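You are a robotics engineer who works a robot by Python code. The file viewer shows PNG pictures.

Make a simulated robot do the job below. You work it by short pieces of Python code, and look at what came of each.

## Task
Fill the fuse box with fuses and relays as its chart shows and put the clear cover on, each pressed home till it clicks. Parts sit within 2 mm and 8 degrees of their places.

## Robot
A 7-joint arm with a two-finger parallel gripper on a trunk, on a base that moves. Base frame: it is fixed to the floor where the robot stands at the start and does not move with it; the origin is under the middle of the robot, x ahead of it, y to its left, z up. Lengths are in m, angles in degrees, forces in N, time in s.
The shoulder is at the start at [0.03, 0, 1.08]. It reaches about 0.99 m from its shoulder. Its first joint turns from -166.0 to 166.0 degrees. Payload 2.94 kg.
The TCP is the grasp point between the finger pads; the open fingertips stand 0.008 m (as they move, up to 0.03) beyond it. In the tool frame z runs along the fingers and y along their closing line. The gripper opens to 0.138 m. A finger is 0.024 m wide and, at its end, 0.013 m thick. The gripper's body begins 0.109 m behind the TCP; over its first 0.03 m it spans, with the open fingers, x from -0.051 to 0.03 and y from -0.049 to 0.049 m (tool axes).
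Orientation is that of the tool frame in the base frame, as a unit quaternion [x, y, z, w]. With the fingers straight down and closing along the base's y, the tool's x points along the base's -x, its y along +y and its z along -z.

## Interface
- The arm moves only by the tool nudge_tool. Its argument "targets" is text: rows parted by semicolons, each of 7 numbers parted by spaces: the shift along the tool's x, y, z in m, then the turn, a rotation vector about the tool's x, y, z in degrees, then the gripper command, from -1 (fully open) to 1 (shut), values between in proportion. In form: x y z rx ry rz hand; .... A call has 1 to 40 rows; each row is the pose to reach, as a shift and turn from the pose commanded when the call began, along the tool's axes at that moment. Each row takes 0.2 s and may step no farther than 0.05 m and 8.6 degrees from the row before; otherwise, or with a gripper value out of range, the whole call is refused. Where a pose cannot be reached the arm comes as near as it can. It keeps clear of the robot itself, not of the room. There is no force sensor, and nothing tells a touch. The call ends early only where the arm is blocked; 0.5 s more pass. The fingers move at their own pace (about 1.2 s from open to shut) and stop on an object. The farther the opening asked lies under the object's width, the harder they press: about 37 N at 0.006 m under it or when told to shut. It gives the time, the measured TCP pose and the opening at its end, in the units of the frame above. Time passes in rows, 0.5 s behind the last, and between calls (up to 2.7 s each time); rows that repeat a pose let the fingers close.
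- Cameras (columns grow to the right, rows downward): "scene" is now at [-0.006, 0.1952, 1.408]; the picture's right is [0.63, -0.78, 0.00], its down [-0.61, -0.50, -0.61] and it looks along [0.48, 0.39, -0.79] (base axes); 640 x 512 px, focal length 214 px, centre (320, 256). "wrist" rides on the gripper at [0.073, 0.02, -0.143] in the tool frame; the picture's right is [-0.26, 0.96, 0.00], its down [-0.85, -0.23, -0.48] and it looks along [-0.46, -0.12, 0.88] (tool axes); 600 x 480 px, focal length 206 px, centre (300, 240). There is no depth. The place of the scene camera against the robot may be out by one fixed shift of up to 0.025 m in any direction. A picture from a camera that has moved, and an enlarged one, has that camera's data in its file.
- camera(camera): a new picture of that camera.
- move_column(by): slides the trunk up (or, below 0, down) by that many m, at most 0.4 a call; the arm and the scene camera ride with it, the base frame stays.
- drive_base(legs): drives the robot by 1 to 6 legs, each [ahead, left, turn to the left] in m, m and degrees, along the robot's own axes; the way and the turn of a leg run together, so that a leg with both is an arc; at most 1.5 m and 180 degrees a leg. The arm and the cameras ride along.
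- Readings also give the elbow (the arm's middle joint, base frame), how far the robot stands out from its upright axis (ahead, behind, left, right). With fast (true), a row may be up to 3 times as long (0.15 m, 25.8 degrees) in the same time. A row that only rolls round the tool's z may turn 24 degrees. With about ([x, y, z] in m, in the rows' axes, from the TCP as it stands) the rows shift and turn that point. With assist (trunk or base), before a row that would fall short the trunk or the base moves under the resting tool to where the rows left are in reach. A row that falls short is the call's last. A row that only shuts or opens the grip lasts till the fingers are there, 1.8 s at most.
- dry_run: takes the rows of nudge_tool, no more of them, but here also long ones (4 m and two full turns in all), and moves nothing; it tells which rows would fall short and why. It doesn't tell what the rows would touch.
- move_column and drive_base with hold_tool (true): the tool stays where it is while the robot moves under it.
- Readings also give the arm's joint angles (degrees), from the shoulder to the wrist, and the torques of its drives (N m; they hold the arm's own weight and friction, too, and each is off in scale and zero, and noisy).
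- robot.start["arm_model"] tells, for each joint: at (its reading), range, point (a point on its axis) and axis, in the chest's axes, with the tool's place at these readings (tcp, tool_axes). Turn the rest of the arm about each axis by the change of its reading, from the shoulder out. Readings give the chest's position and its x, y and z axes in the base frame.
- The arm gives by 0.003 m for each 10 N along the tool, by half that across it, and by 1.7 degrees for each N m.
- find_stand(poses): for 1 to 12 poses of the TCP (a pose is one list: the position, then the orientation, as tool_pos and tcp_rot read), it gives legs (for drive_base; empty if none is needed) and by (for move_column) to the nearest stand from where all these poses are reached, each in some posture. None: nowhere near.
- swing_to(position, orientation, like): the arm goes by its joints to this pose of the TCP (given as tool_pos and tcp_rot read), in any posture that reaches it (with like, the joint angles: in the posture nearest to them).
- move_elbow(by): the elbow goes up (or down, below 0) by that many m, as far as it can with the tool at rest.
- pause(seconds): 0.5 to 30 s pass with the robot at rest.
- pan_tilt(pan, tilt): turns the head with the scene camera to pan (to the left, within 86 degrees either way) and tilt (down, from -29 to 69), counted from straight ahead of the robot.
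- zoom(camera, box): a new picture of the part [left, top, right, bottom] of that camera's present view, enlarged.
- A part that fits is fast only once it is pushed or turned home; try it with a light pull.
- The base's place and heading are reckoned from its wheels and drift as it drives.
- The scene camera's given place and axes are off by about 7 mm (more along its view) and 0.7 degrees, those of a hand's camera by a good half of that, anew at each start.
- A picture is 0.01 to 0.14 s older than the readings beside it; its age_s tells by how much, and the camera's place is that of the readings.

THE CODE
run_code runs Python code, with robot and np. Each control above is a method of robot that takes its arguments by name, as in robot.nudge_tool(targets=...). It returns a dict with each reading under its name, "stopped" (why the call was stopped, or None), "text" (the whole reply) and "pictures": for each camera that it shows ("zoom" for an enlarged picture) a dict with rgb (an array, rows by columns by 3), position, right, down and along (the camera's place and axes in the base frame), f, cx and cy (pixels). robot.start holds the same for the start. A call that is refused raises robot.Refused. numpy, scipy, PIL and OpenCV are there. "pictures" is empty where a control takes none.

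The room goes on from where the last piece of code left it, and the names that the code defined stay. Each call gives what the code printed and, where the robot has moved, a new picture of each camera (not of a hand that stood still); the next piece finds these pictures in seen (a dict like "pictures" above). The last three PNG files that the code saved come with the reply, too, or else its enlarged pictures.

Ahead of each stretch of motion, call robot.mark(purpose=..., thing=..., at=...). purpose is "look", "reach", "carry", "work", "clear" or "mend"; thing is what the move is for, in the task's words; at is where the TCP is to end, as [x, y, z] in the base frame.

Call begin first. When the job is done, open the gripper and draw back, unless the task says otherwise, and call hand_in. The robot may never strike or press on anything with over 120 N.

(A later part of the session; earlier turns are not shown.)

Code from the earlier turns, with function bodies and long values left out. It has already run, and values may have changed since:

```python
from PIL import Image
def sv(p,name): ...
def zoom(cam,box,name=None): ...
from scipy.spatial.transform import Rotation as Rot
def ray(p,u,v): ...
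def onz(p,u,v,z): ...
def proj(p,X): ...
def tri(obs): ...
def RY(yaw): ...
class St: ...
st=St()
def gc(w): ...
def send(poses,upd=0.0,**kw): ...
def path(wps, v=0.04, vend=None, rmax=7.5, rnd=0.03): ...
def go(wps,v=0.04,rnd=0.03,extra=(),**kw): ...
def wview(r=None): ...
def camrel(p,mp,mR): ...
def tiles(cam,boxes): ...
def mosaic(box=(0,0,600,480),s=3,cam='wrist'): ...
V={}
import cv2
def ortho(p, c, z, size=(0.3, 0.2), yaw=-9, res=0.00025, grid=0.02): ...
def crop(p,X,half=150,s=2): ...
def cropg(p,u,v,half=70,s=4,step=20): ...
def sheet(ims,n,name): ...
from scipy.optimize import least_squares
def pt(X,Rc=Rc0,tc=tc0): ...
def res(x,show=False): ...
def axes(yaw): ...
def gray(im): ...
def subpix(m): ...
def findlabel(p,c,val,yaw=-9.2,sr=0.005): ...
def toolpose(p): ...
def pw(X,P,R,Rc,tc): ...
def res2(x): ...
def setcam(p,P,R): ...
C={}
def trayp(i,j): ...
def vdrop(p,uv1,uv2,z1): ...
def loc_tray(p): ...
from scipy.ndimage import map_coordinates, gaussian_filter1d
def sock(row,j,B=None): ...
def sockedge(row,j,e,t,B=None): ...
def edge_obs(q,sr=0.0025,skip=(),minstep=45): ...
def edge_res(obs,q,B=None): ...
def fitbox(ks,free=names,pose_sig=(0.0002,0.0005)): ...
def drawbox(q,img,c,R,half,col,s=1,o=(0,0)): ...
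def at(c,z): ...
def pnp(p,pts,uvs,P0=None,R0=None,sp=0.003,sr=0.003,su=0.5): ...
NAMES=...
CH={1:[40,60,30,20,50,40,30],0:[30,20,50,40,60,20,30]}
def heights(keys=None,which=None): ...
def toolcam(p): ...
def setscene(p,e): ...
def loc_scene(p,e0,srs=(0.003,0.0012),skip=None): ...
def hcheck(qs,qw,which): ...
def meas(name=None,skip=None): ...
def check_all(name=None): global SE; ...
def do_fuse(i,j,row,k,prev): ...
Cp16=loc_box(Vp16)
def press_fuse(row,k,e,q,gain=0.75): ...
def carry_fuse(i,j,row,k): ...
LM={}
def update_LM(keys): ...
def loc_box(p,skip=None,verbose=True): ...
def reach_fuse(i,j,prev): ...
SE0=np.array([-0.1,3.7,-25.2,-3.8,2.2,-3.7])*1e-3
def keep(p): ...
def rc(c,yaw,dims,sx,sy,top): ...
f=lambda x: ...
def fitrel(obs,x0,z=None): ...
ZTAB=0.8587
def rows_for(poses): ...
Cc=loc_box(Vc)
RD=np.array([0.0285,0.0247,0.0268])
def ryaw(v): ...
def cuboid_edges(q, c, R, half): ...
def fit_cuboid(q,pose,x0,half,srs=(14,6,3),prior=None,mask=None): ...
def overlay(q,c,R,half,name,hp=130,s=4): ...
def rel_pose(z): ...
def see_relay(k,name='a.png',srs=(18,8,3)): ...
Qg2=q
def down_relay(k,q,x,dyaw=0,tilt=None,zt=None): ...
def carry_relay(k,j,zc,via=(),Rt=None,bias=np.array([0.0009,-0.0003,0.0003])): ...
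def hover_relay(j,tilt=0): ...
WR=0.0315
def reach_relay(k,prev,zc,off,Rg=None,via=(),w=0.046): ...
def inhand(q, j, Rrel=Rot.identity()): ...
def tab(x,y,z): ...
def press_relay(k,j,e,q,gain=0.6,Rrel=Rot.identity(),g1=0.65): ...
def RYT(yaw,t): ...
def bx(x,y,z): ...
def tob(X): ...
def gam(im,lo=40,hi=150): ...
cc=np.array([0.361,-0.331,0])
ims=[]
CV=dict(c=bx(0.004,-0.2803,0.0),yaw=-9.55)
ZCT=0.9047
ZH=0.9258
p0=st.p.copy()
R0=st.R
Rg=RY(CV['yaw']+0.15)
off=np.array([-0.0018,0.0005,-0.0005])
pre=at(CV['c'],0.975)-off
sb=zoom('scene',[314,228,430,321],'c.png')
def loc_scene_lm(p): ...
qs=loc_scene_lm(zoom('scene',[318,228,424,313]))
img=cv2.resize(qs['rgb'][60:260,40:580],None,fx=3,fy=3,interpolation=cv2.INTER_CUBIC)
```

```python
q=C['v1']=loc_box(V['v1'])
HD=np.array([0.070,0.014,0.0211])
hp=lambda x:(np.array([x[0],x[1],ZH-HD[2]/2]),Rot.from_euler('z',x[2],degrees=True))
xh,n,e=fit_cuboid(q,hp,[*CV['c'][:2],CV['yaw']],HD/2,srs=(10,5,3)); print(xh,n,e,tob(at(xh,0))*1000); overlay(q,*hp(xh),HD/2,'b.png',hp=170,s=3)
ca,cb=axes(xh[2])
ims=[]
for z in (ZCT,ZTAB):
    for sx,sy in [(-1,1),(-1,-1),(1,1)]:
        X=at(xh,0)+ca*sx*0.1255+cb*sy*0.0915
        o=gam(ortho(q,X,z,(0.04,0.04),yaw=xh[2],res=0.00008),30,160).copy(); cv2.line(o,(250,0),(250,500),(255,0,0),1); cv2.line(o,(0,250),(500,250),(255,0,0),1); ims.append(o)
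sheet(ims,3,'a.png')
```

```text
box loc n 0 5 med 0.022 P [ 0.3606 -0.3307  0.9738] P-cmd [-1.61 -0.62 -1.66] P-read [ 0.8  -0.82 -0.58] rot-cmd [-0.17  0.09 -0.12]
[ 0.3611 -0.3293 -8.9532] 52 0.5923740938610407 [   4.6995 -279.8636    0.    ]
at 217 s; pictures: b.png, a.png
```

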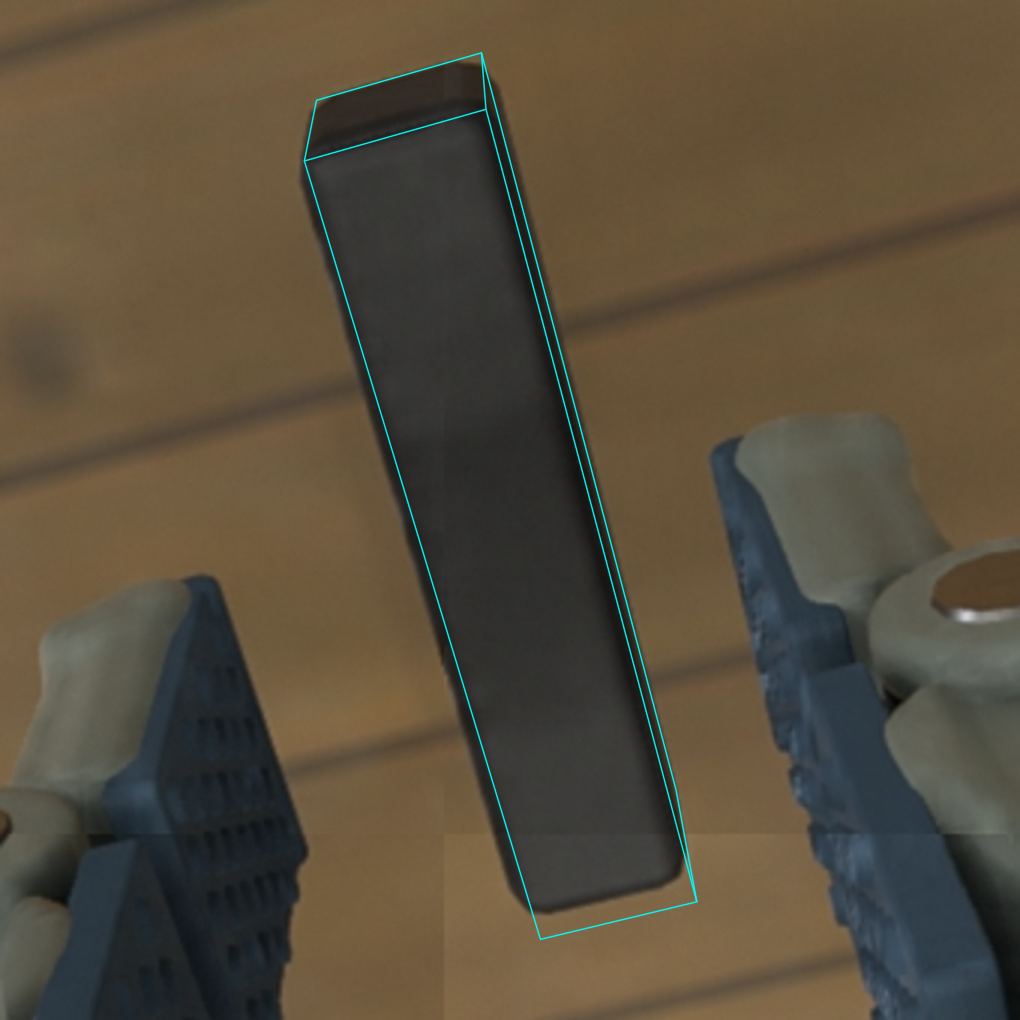

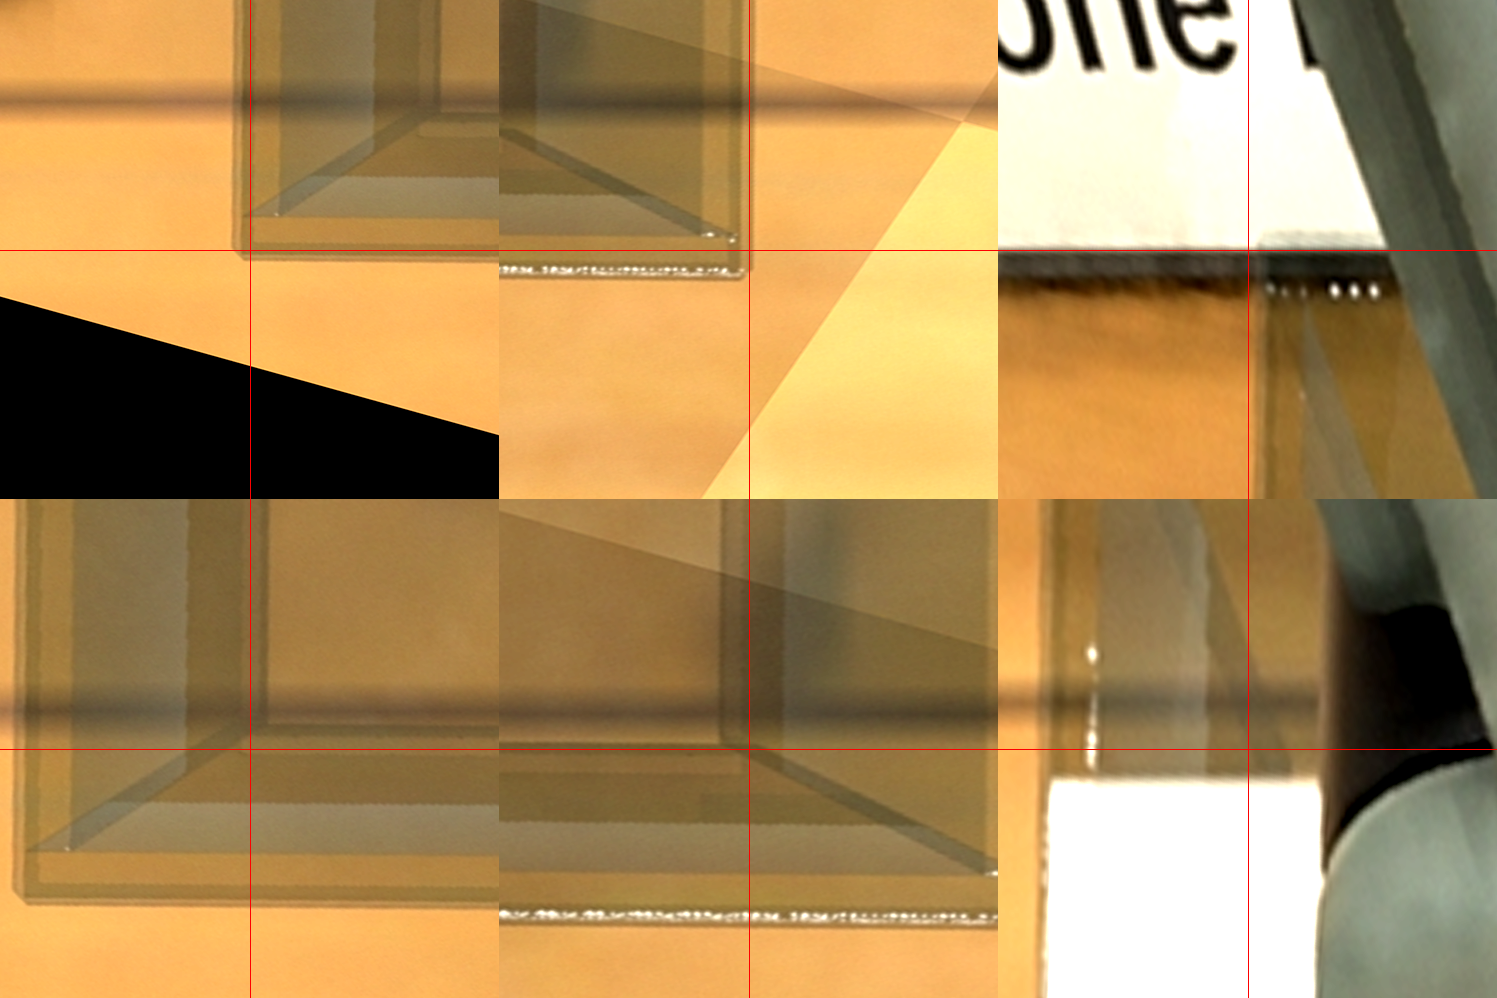

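```python
CV['c']=at(xh,0)-ca*0.00045-cb*0.00057; CV['yaw']=-9.41
off=q['P']-st.p; off[2]=-0.0012; Rg=RY(CV['yaw']+0.12); tgt=at(CV['c'],0.9375)
robot.mark(purpose="reach", thing="clear cover", at=tgt.tolist())
r=go([(at(tgt-off,0.955),Rg,0.036,0.014),(tgt-off,Rg,0.036,0.008)],rnd=0.004)
V['v2']=mosaic(s=4); q=C['v2']=loc_box(V['v2']); print(q['R'].inv().apply(at(CV['c'],ZCT)-q['P'])*1000)
def cover_corners(q,c,R,name,zs=(0,0.046),cs=((1,1),(1,-1),(-1,1),(-1,-1)),lo=30,hi=160):
    # c: centre of the cover's top; R: its axes like the tool's; crosses mark the outer corner
    yaw=np.degrees(np.arctan2(*(-R.apply([1,0,0]))[[1,0]])); ims=[]
    for z in zs:
        for sx,sy in cs:
            X=c+R.apply([sx*0.1266,sy*0.0924,z])
            o=gam(ortho(q,X,X[2],(0.03,0.03),yaw=yaw,res=0.00008),lo,hi).copy(); cv2.line(o,(187,0),(187,375),(255,0,0),1); cv2.line(o,(0,187),(375,187),(255,0,0),1); ims.append(o)
    sheet(ims,len(cs),name)
cover_corners(q,at(CV['c'],ZCT),RY(CV['yaw']),'a.png')
zb=zoom('wrist',[225,150,375,270],'b.png')
```

```text
t 218.4 pos [ 0.3606 -0.3282  0.9389] err mm [-1.615   0.9429  0.2   ] rot err [-0.1   0.12 -0.11] w 0.0362 stop None
box loc n 0 3 med 0.02 P [ 0.3607 -0.3295  0.938 ] P-cmd [-1.47 -0.35 -0.73] P-read [ 0.4  -0.86 -0.73] rot-cmd [-0.14  0.12 -0.2 ]
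[ 0.0401 -0.1924 33.2726]
at 218 s; pictures: scene, wrist, a.png, b.png
```

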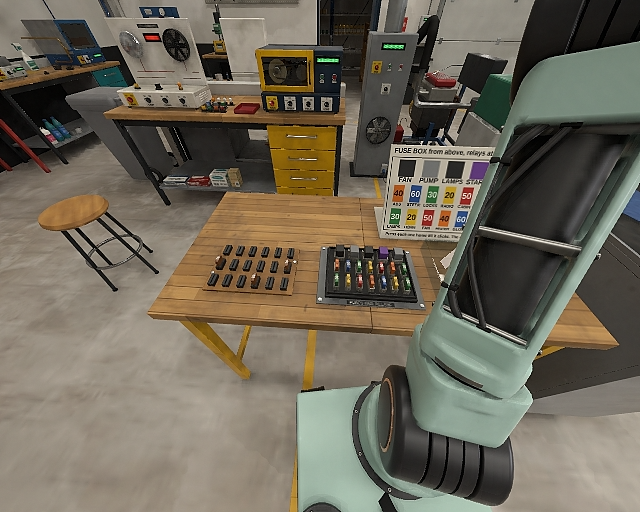

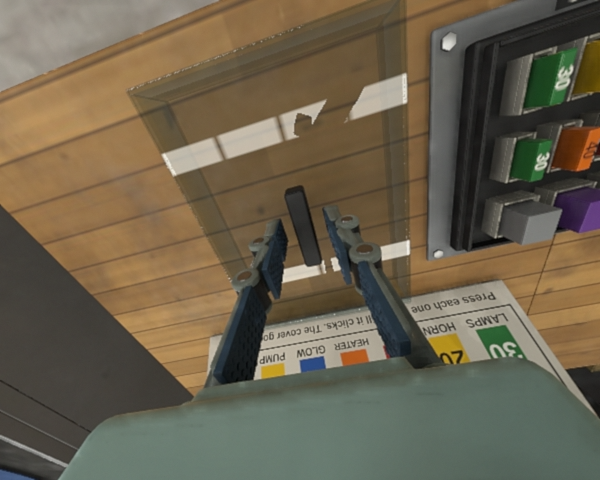

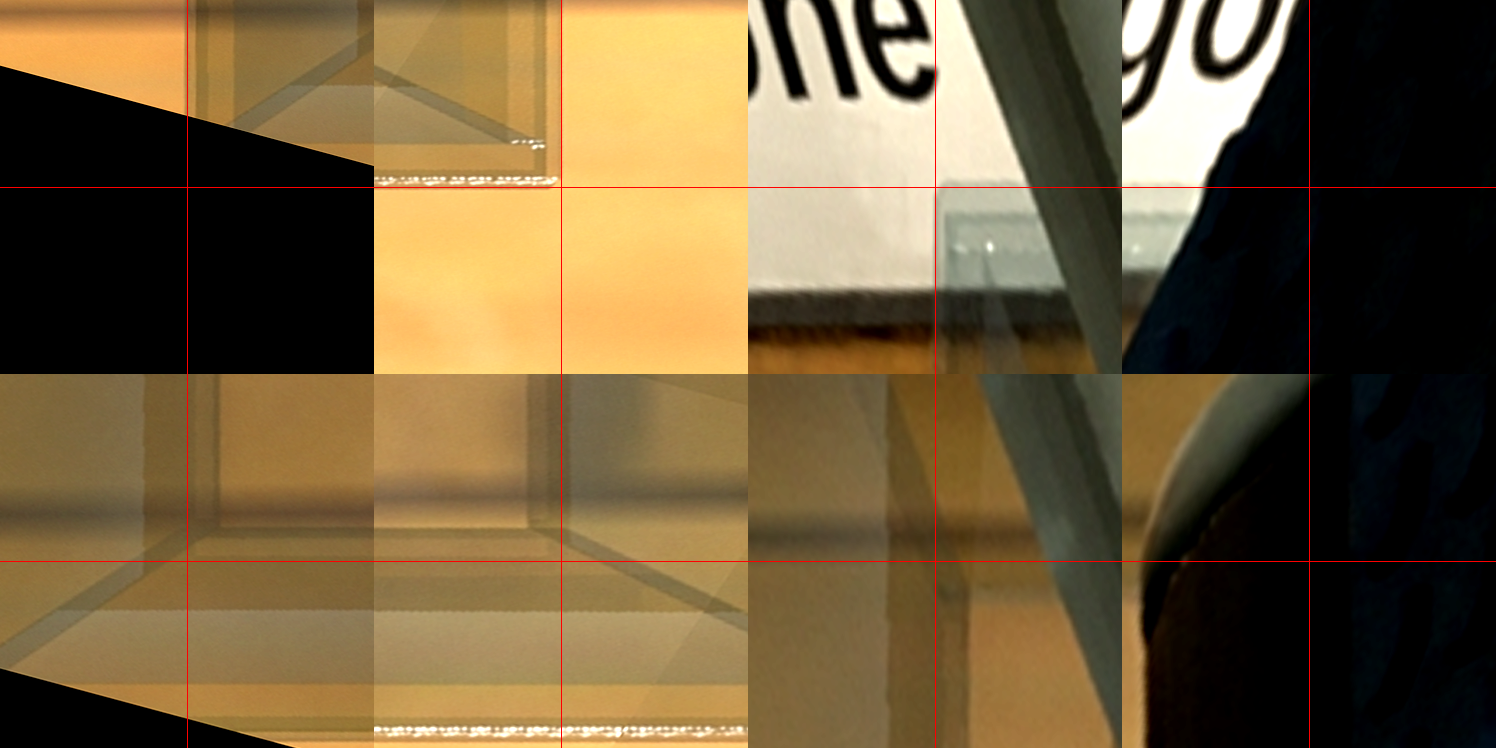

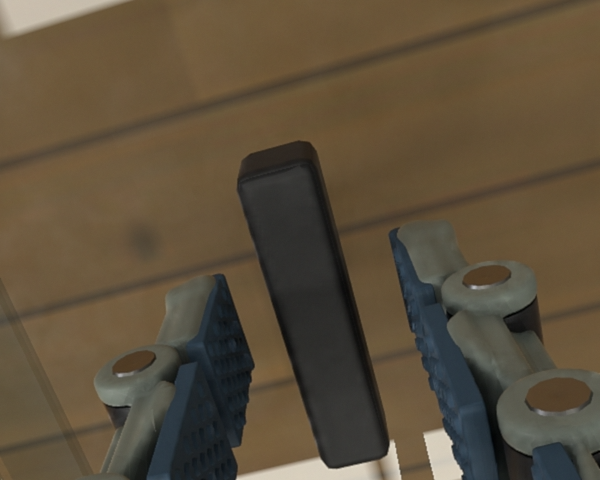

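```python
CT=np.array([0.00004,0,0.0333]); CRel=q['R'].inv()*RY(CV['yaw'])
print(CRel.as_rotvec(degrees=True))
LC=bx(0.0039,0,0); Rt=RY(81.0+0.12); p0=st.p.copy(); R0=st.R
hov=at(LC,0.9715)+[0.0005,0,0.0005]
robot.mark(purpose="carry", thing="clear cover", at=hov.tolist())
st.g=0.0
pp=path([(p0+[0,0,0.03],R0,0.0,0.015),(at(p0,1.025),R0,0.0,0.03),(at(hov,1.025),Rt,0.0,0.028),(hov+[0,0,0.02],Rt,0.0,0.016),(hov,Rt,0.0,0.006)],rnd=0.015,rmax=7.0)
print(len(pp)); print(np.array([np.r_[p_[0],(p_[1]*R0.inv()).as_rotvec(degrees=True)[2]] for p_ in pp]))
print(robot.dry_run(targets=rows_for(pp))['text'])
r=send([(p0,R0,0.0)]+pp); st.tq0=r['joint torques']
V['v3']=mosaic(s=4); q=C['v3']=loc_box(V['v3'])
Image.fromarray(V['v3']['rgb']).resize((1500,1200),Image.LANCZOS).save('b.png')
cover_corners(q,q['P']+q['R'].apply(CT),q['R']*CRel,'a.png',lo=10,hi=130)
sb=zoom('scene',[308,222,438,326],'c.png')
```

```text
[-0.1596 -0.0981 -0.0775]
23
[[ 0.3622 -0.3291  0.9517  0.    ]
 [ 0.3622 -0.3291  0.9667  0.    ]
 [ 0.3622 -0.3291  0.9888  0.    ]
 [ 0.3624 -0.3283  1.0168  0.    ]
 [ 0.3647 -0.3131  1.025   5.2593]
 [ 0.368  -0.2916  1.025  12.2717]
 [ 0.3711 -0.2709  1.025  19.0337]
 [ 0.3744 -0.2495  1.025  26.0461]
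 [ 0.3776 -0.2288  1.025  32.8081]
 [ 0.3809 -0.2074  1.025  39.8205]
 [ 0.3842 -0.186   1.025  46.8329]
 [ 0.3874 -0.1653  1.025  53.5948]
 [ 0.3906 -0.1438  1.025  60.6073]
 [ 0.3938 -0.1232  1.025  67.3692]
 [ 0.3971 -0.1017  1.025  74.3816]
 [ 0.4003 -0.0811  1.025  81.1436]
 [ 0.4035 -0.0601  1.0243 88.156 ]
 [ 0.4046 -0.0532  1.015  90.41  ]
 [ 0.4046 -0.0527  1.0003 90.41  ]
 [ 0.4046 -0.0527  0.989  90.41  ]
 [ 0.4046 -0.0527  0.983  90.41  ]
 [ 0.4046 -0.0527  0.977  90.41  ]
 [ 0.4046 -0.0527  0.972  90.41  ]]
every row is in reach
t 224.2 pos [ 0.4044 -0.0523  0.971 ] err mm [-0.2302  0.4221 -1.    ] rot err [ 0.15 -0.17 -0.29] w 0.0161 stop None
box loc n 0 9 med 0.009 P [ 0.4052 -0.0528  0.9707] P-cmd [ 0.56 -0.07 -1.31] P-read [ 0.83 -0.73 -1.22] rot-cmd [ 0.1  -0.11 -0.29]
at 224 s; pictures: scene, wrist, b.png, a.png, c.png
```

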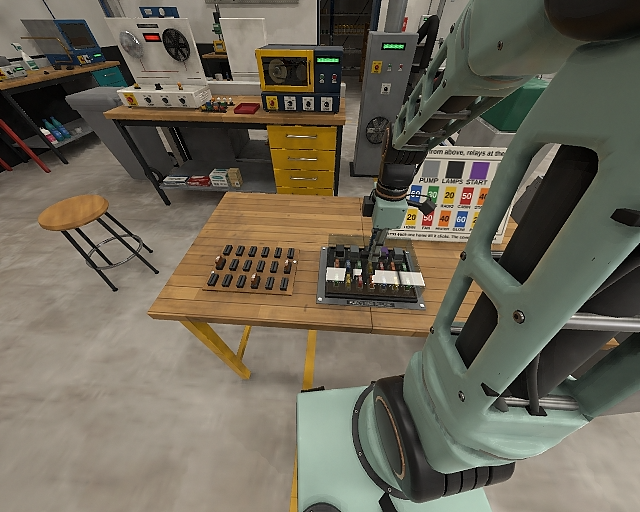

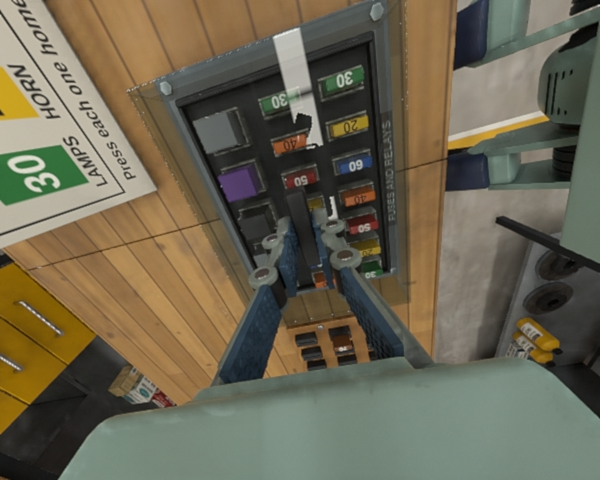

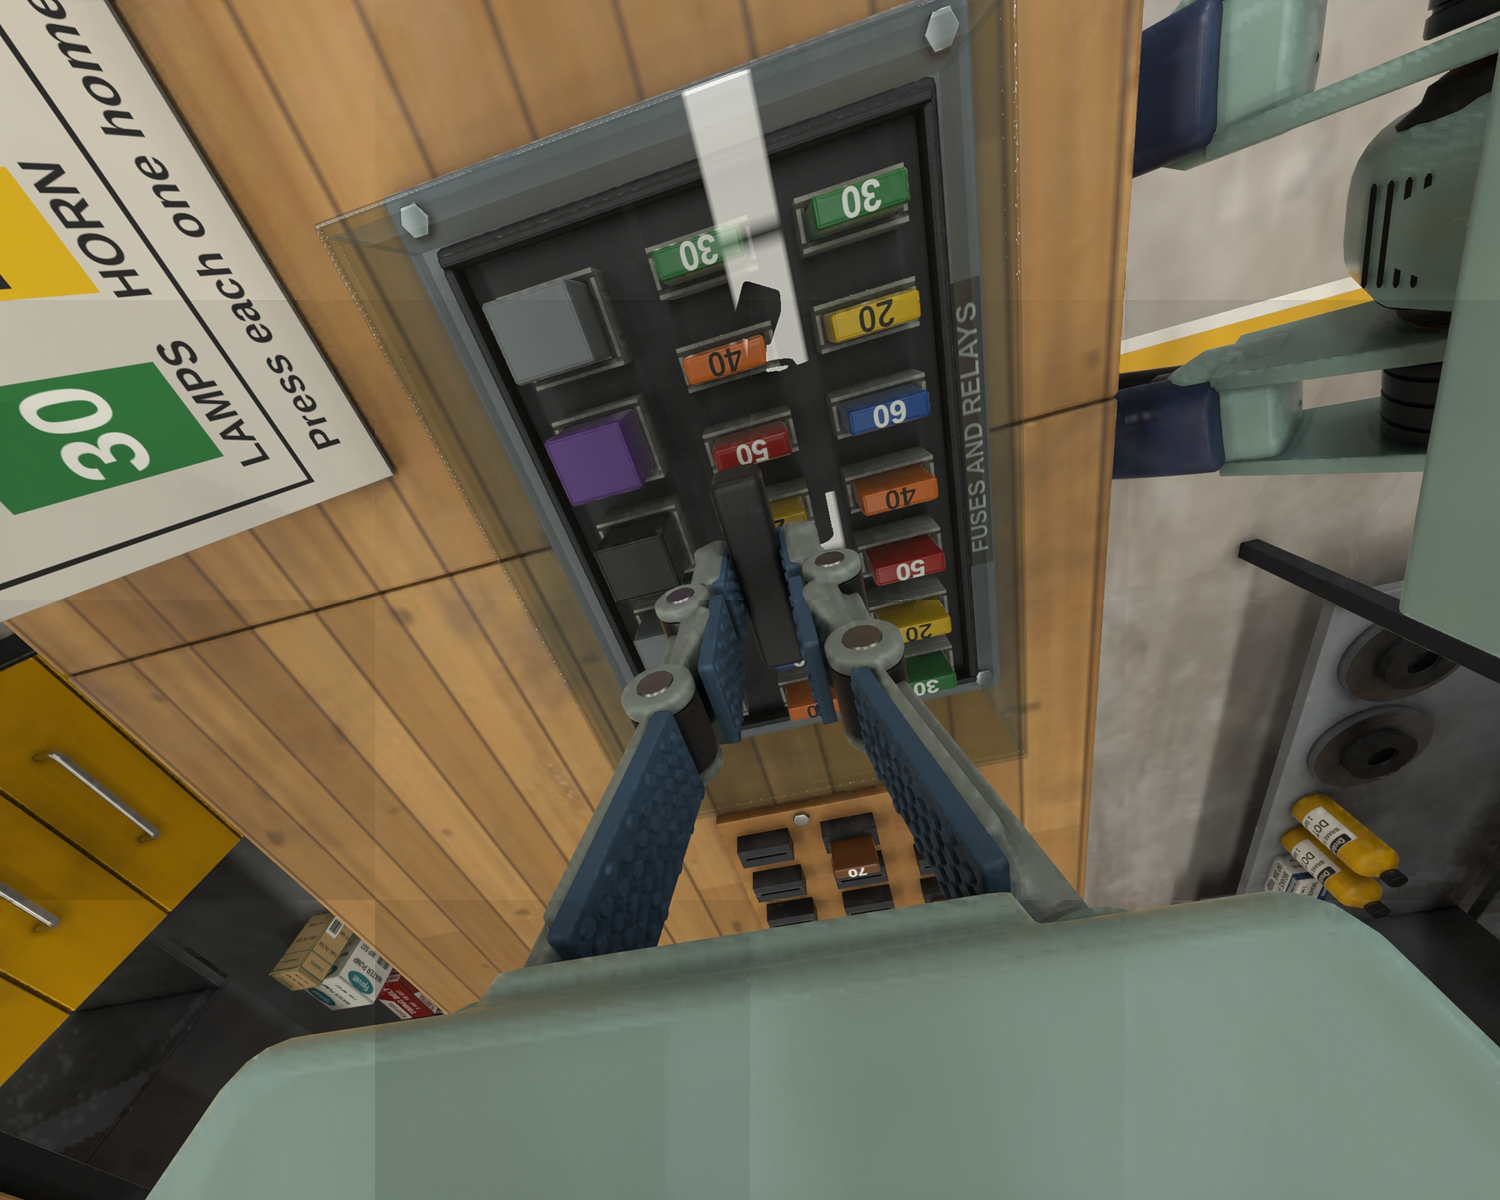

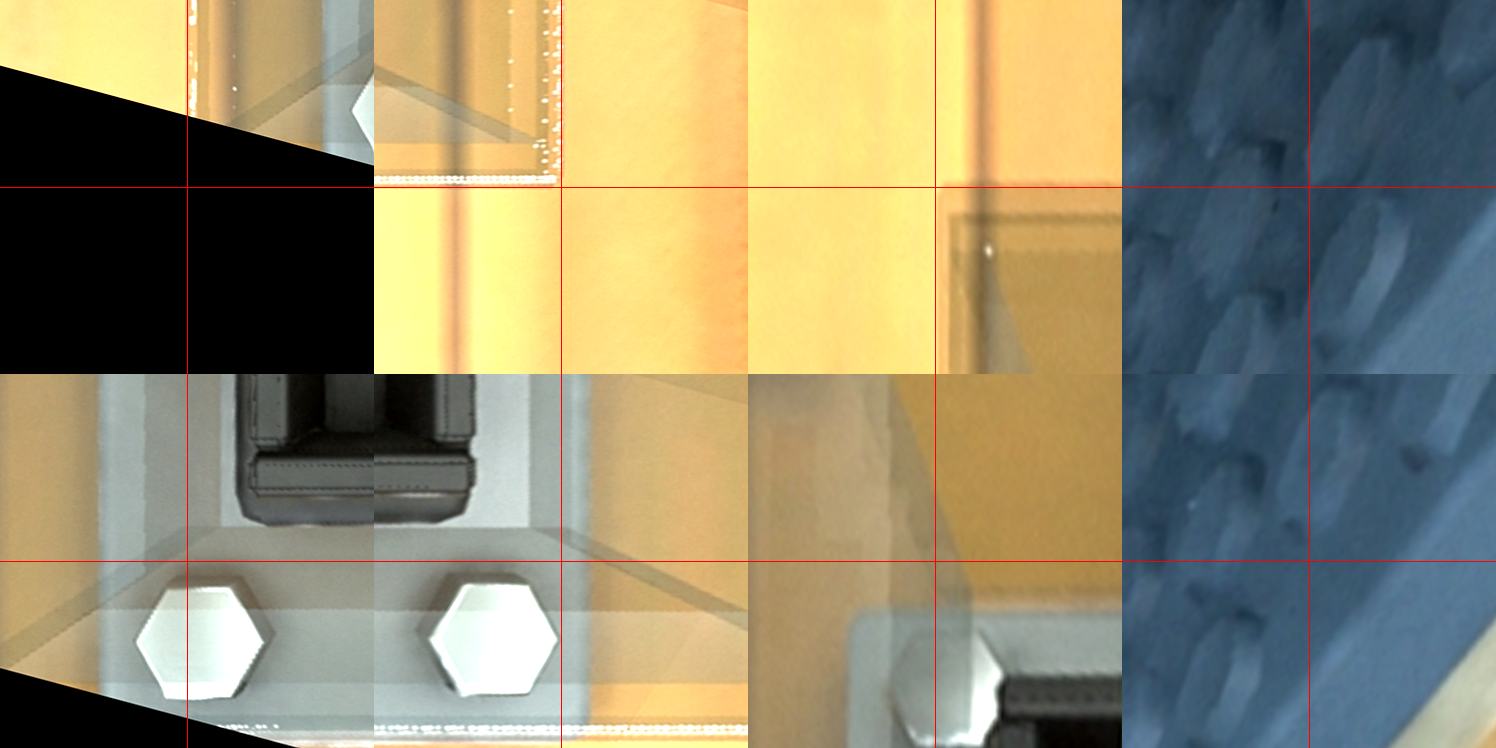

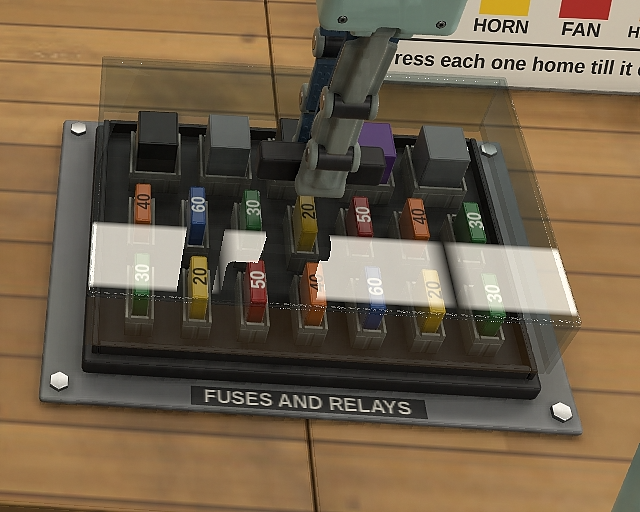

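```python
def cover_state(q):
    R=q['R']*CRel; cb_=q['P']+q['R'].apply(CT)+R.apply([0,0,0.046])
    rot=(R*RY(81).inv()).as_rotvec(degrees=True)
    zs=[(cb_+R.apply([sx*0.125,sy*0.09,0]))[2]-0.8786 for sx in(1,-1) for sy in(1,-1)]
    print('cover off mm',((cb_-LC)[:2]*1000).round(2),'rot',rot.round(2),'corners over ledge',(np.array(zs)*1000).round(2))
    return cb_,rot
cb_,rot=cover_state(q)
c=st.p-0.7*at(cb_-LC,0); Rt2=Rot.from_rotvec(-0.8*rot,degrees=True)*st.R
robot.mark(purpose="work", thing="clear cover onto fuse box", at=at(LC,0.958).tolist())
r=send([(at(c,z),Rt2,0.0) for z in (0.9695,0.966,0.962,0.958,0.954)])
V['v4']=mosaic(s=4); q=C['v4']=loc_box(V['v4']); cover_state(q); print(r['joint torques'],st.tq0)
cover_corners(q,q['P']+q['R'].apply(CT),q['R']*CRel,'a.png',lo=10,hi=130)
sb=zoom('scene',[308,222,438,326],'c.png')
```

```text
cover off mm [1.1  0.13] rot [ 0.22  0.03 -0.09] corners over ledge [12.43 12.23 13.36 13.16]
t 225.3 pos [ 0.4043 -0.0508  0.9596] err mm [0.4387 2.0098 5.6   ] rot err [ 0.16 -0.14 -0.27] w 0.0161 stop None
box loc n 0 8 med 0.012 P [ 0.4041 -0.0526  0.9593] P-cmd [0.28 0.25 5.27] P-read [-0.88 -1.47  0.02] rot-cmd [ 0.13 -0.13 -0.31]
cover off mm [0.1  0.16] rot [ 0.08 -0.01 -0.04] corners over ledge [1.2  1.19 1.54 1.53]
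[0.41, -5.88, -1.24, -3.15, -0.65, -0.22, 0.09] [-0.24, -11.31, -0.66, -7.73, -0.06, -0.02, 0.01]
at 225 s; pictures: scene, wrist, a.png, c.png
```

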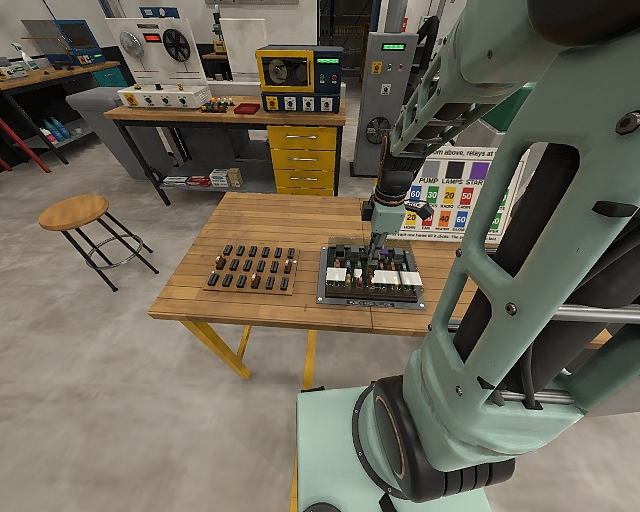

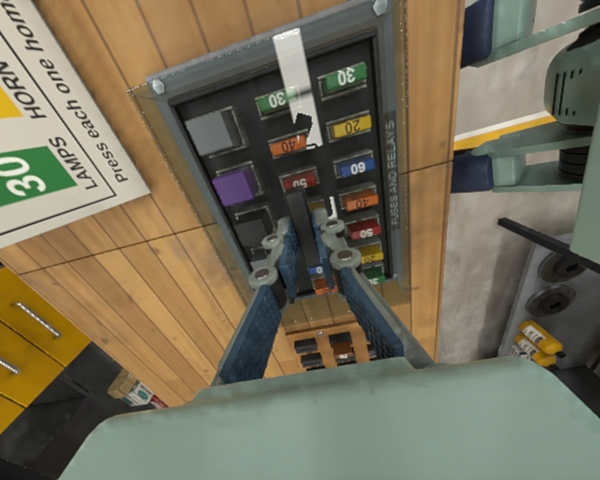

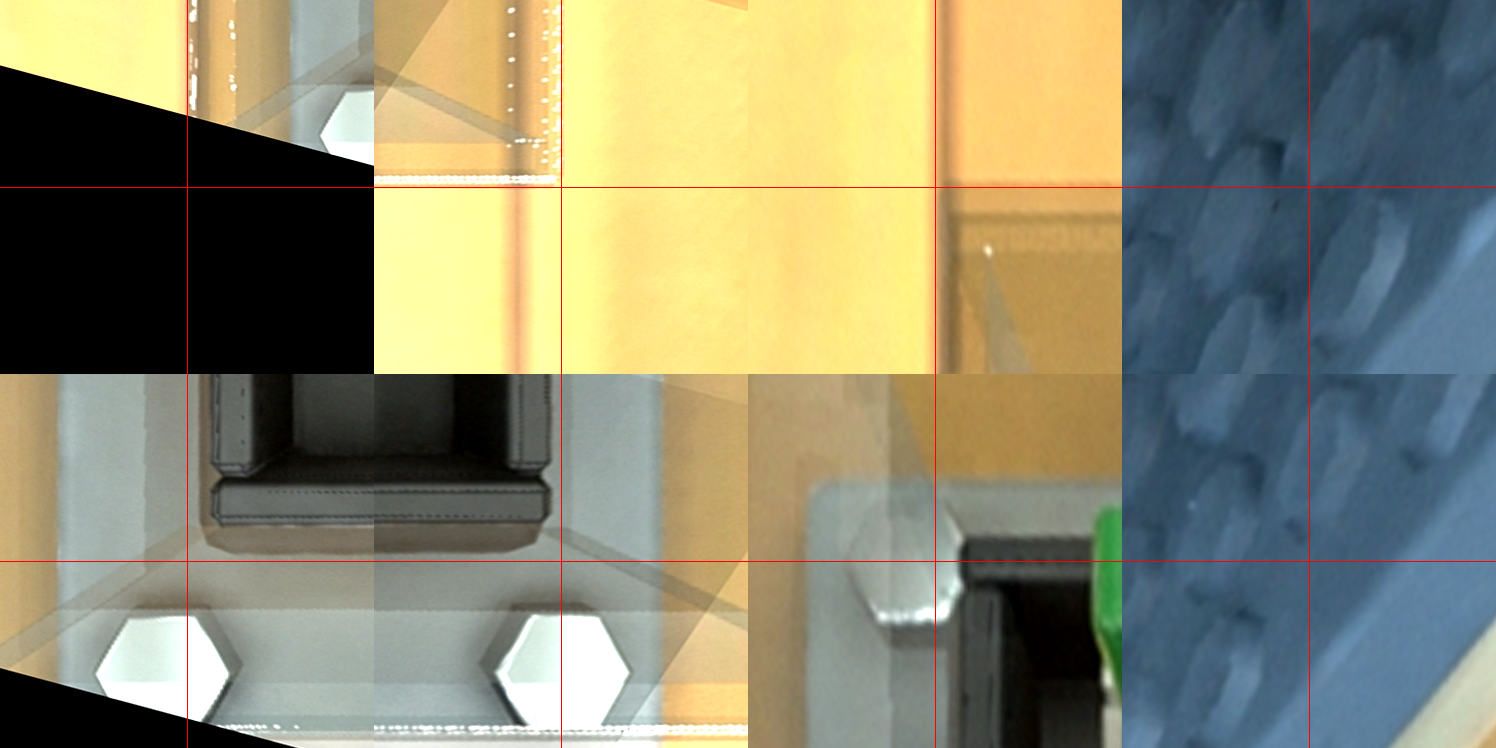

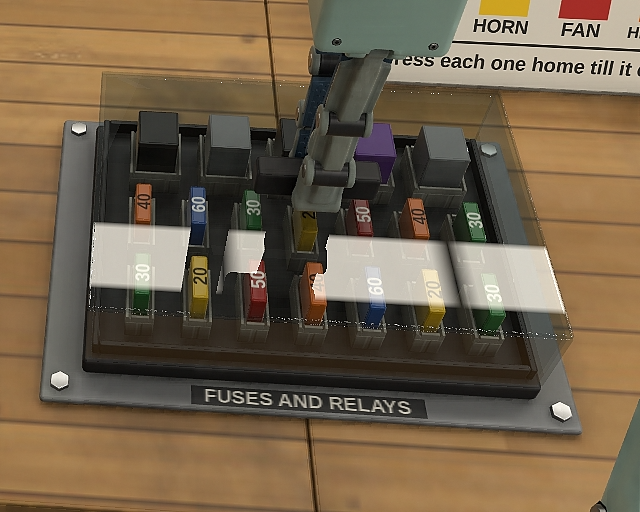

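```python
r=send([(at(c,z),Rt2,0.0) for z in (0.949,0.9445)])
V['v5']=mosaic(s=4); q=C['v5']=loc_box(V['v5']); cover_state(q); print(r['joint torques'],st.tq0)
cover_corners(q,q['P']+q['R'].apply(CT),q['R']*CRel,'a.png',lo=10,hi=130)
```

```text
t 225.9 pos [ 0.4043 -0.0521  0.9589] err mm [ 0.4387  0.7098 14.4   ] rot err [ 0.16 -0.14 -0.27] w 0.0161 stop None
box loc n 0 8 med 0.01 P [ 0.4042 -0.0521  0.9582] P-cmd [ 0.32  0.71 13.71] P-read [-0.49 -0.88 -0.82] rot-cmd [ 0.15 -0.17 -0.3 ]
cover off mm [0.2  0.65] rot [ 0.09 -0.05 -0.03] corners over ledge [0.04 0.15 0.48 0.59]
[0.1, 1.17, -0.82, 0.11, -0.34, -1.51, 0.04] [-0.24, -11.31, -0.66, -7.73, -0.06, -0.02, 0.01]
at 226 s; pictures: scene, wrist, a.png
```

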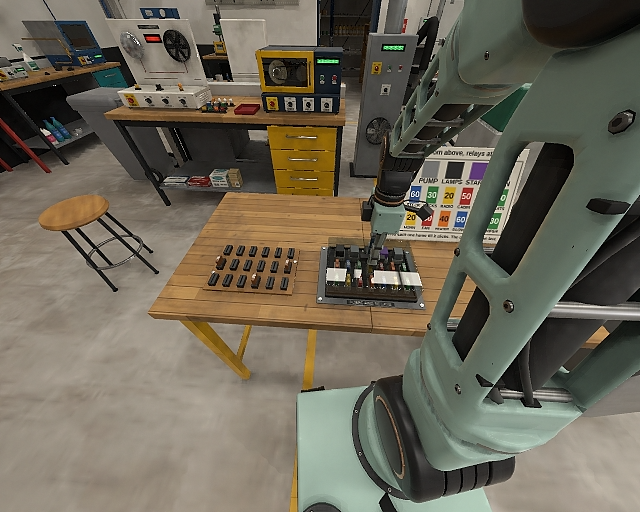

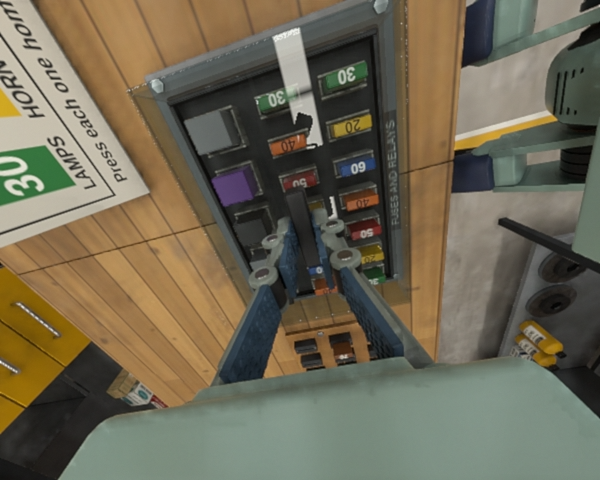

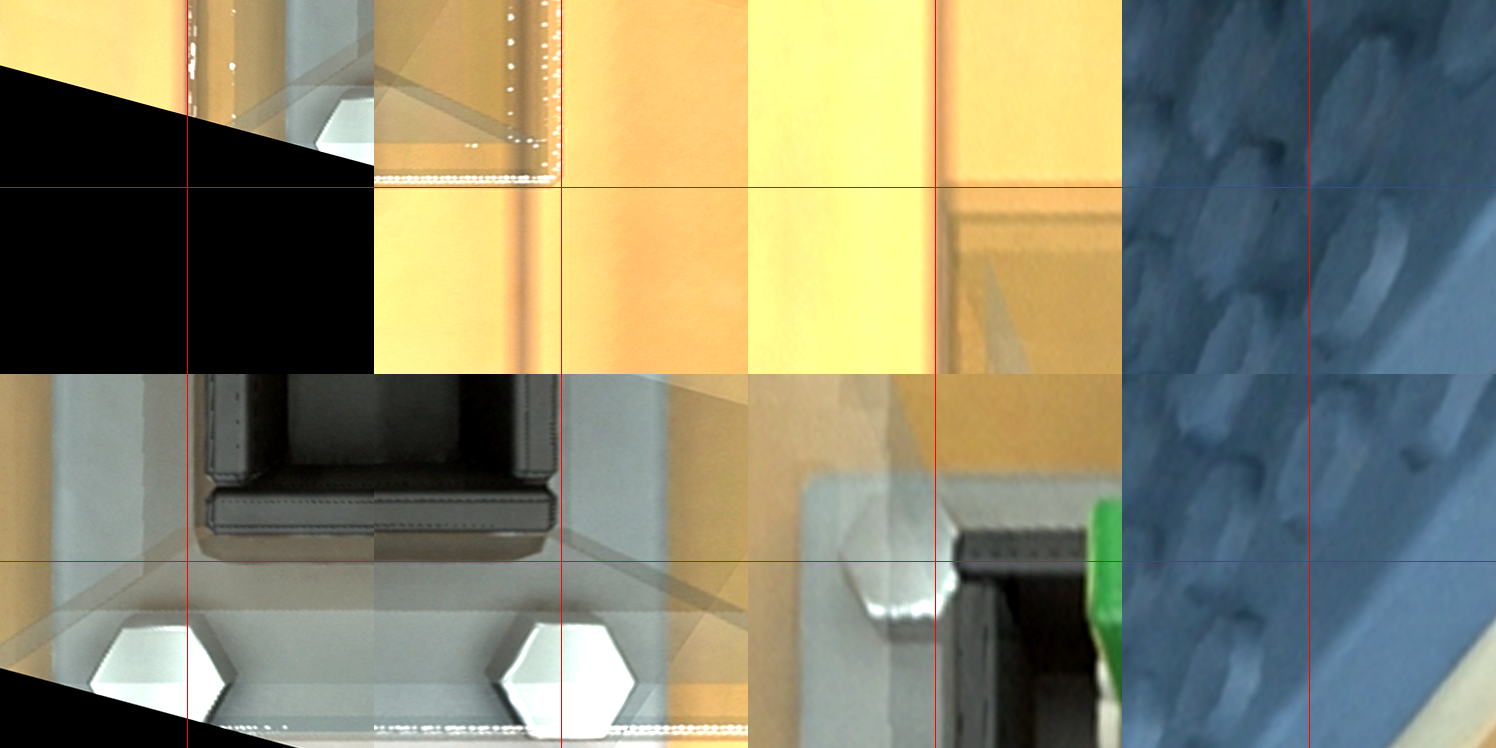

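```python
r=send([(at(c,0.9405),Rt2,0.0)])
V['v6']=mosaic(s=4); q=C['v6']=loc_box(V['v6']); cover_state(q); print(r['joint torques']); zs=q['P'][2]
if zs>0.9577:
    r=send([(at(c,z),Rt2,0.0) for z in (0.951,0.957,zs+0.0012+0.0018)])
    V['v7']=mosaic(s=4); q=C['v7']=loc_box(V['v7']); cover_state(q); print(r['joint torques'],st.tq0,'rise',(q['P'][2]-zs)*1000)
cover_corners(q,q['P']+q['R'].apply(CT),q['R']*CRel,'a.png',lo=10,hi=130)
```

```text
t 226.5 pos [ 0.4043 -0.0521  0.9589] err mm [ 0.4387  0.7098 18.4   ] rot err [ 0.14 -0.46 -0.27] w 0.0161 stop None
box loc n 0 8 med 0.012 P [ 0.404  -0.0521  0.9583] P-cmd [ 0.18  0.74 17.78] P-read [-0.56 -0.6  -0.8 ] rot-cmd [ 0.11 -0.43 -0.29]
cover off mm [0.42 0.61] rot [ 0.05 -0.31 -0.02] corners over ledge [-0.31  0.64  0.13  1.07]
[0.66, 5.0, -1.3, 3.21, -0.5, -2.04, 0.04]
t 227.3 pos [ 0.4043 -0.0521  0.9589] err mm [ 0.4387  0.7098 -2.3808] rot err [ 0.08 -0.21 -0.27] w 0.0161 stop None
box loc n 0 8 med 0.01 P [ 0.4041 -0.0521  0.9582] P-cmd [ 0.29  0.74 -3.11] P-read [-0.36 -0.52 -0.86] rot-cmd [ 0.11 -0.28 -0.29]
cover off mm [0.32 0.62] rot [ 0.05 -0.16 -0.02] corners over ledge [-0.15  0.33  0.2   0.68]
[0.94, -14.32, -1.59, -9.26, -0.66, 0.53, -0.02] [-0.24, -11.31, -0.66, -7.73, -0.06, -0.02, 0.01] rise -0.11498341712212756
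at 227 s; pictures: scene, wrist, a.png
```

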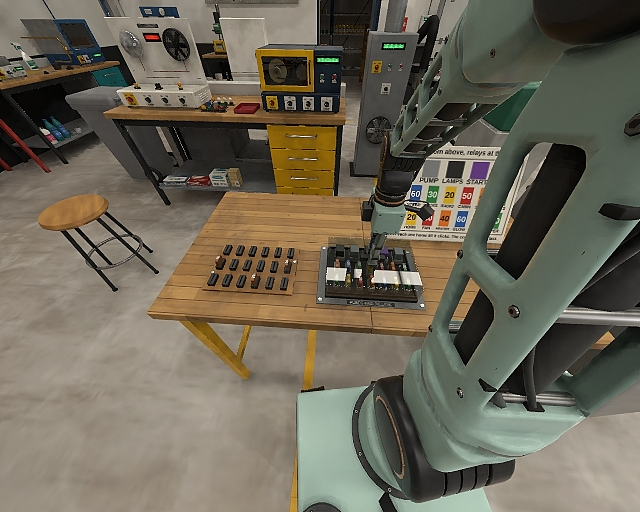

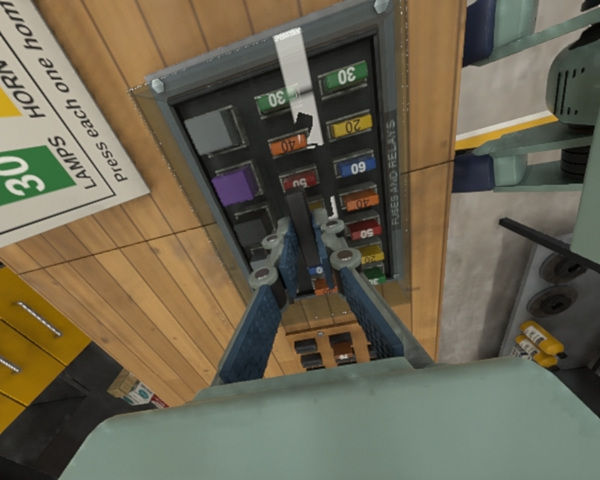

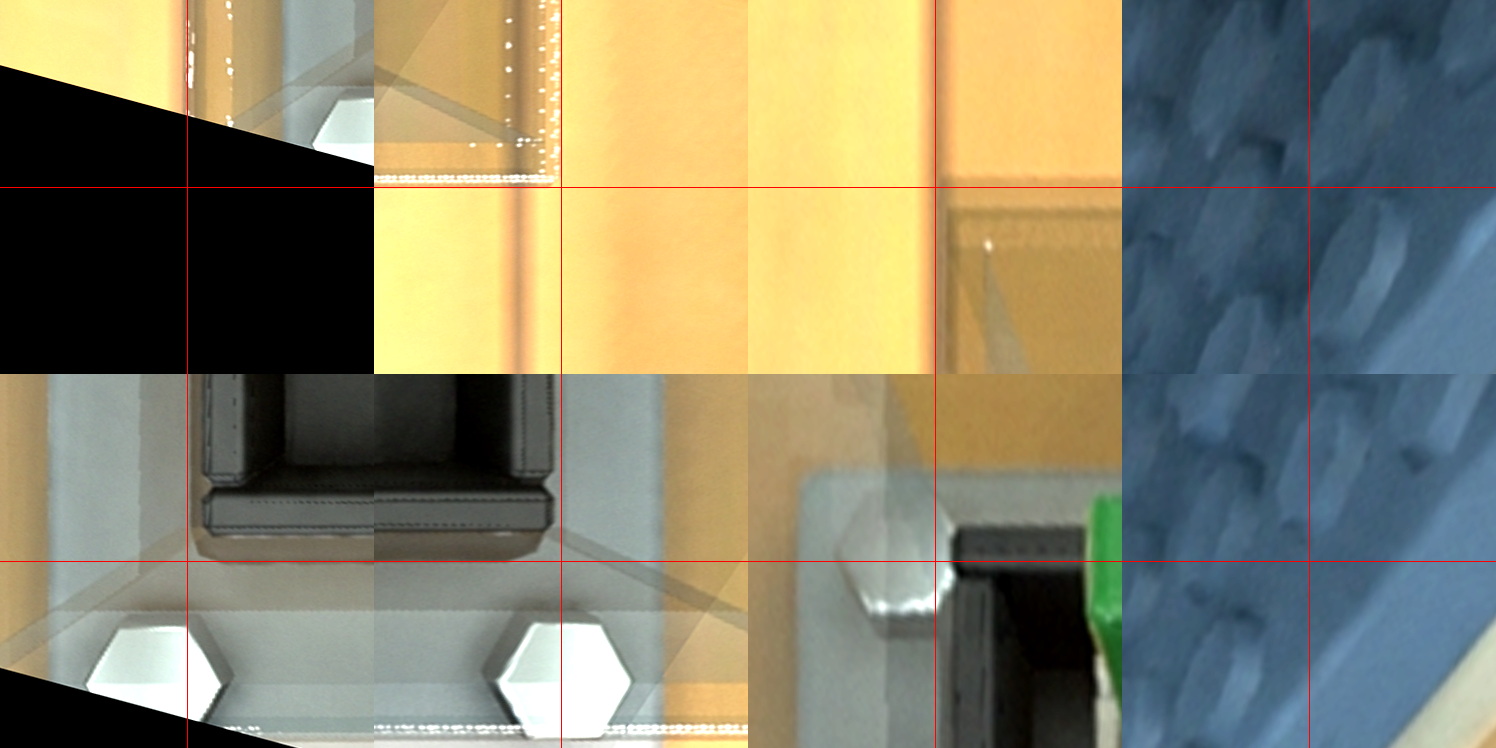

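```python
p0=st.p.copy()
robot.mark(purpose="clear", thing="clear cover", at=at(p0,1.09).tolist())
pp0=[(p0,Rt2,0.04)]; st.g=0.04
r=send(pp0+path([(at(p0,0.99),Rt2,0.06,0.02),(at(p0,1.09),Rt2,0.12,0.04)]))
V['vf']=mosaic(s=4); q=C['vf']=loc_box(V['vf'])
cover_corners(q,at(LC,0.8786+0.046),RY(81),'a.png',lo=10,hi=130)
heights(keys=['vf','v3','v7'])
im,o=crop(q,at(LC,0.9),560,1); Image.fromarray(im).save('b.png')
sb=zoom('scene',[308,222,438,326],'c.png')
```

```text
t 229.7 pos [ 0.4038 -0.0531  1.0901] err mm [-0.0613 -0.2902  0.1   ] rot err [ 0.18  0.02 -0.36] w 0.1199 stop None
box loc n 0 8 med 0.005 P [ 0.4045 -0.0532  1.0901] P-cmd [ 0.61 -0.35  0.08] P-read [ 0.39 -0.41 -0.21] rot-cmd [ 0.09  0.04 -0.29]
LAMPS 30 n 2 top over rim 17.21 off [0.55 0.11] max res 0.00
HORN 20 n 3 top over rim 17.08 off [0.5  0.29] max res 0.01
FAN 50 n 3 top over rim 17.10 off [0.38 0.29] max res 0.00
HEATER 40 n 3 top over rim 17.18 off [ 0.38 -0.02] max res 0.01
GLOW 60 n 3 top over rim 17.19 off [ 0.35 -0.15] max res 0.00
PUMP 20 n 3 top over rim 17.00 off [0.34 0.07] max res 0.00
WIPER 30 n 3 top over rim 17.03 off [ 0.12 -0.24] max res 0.01
START 40 n 2 top over rim 15.94 off [0.39 0.04] max res 0.02
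at 230 s; pictures: scene, wrist, a.png, b.png, c.png
```

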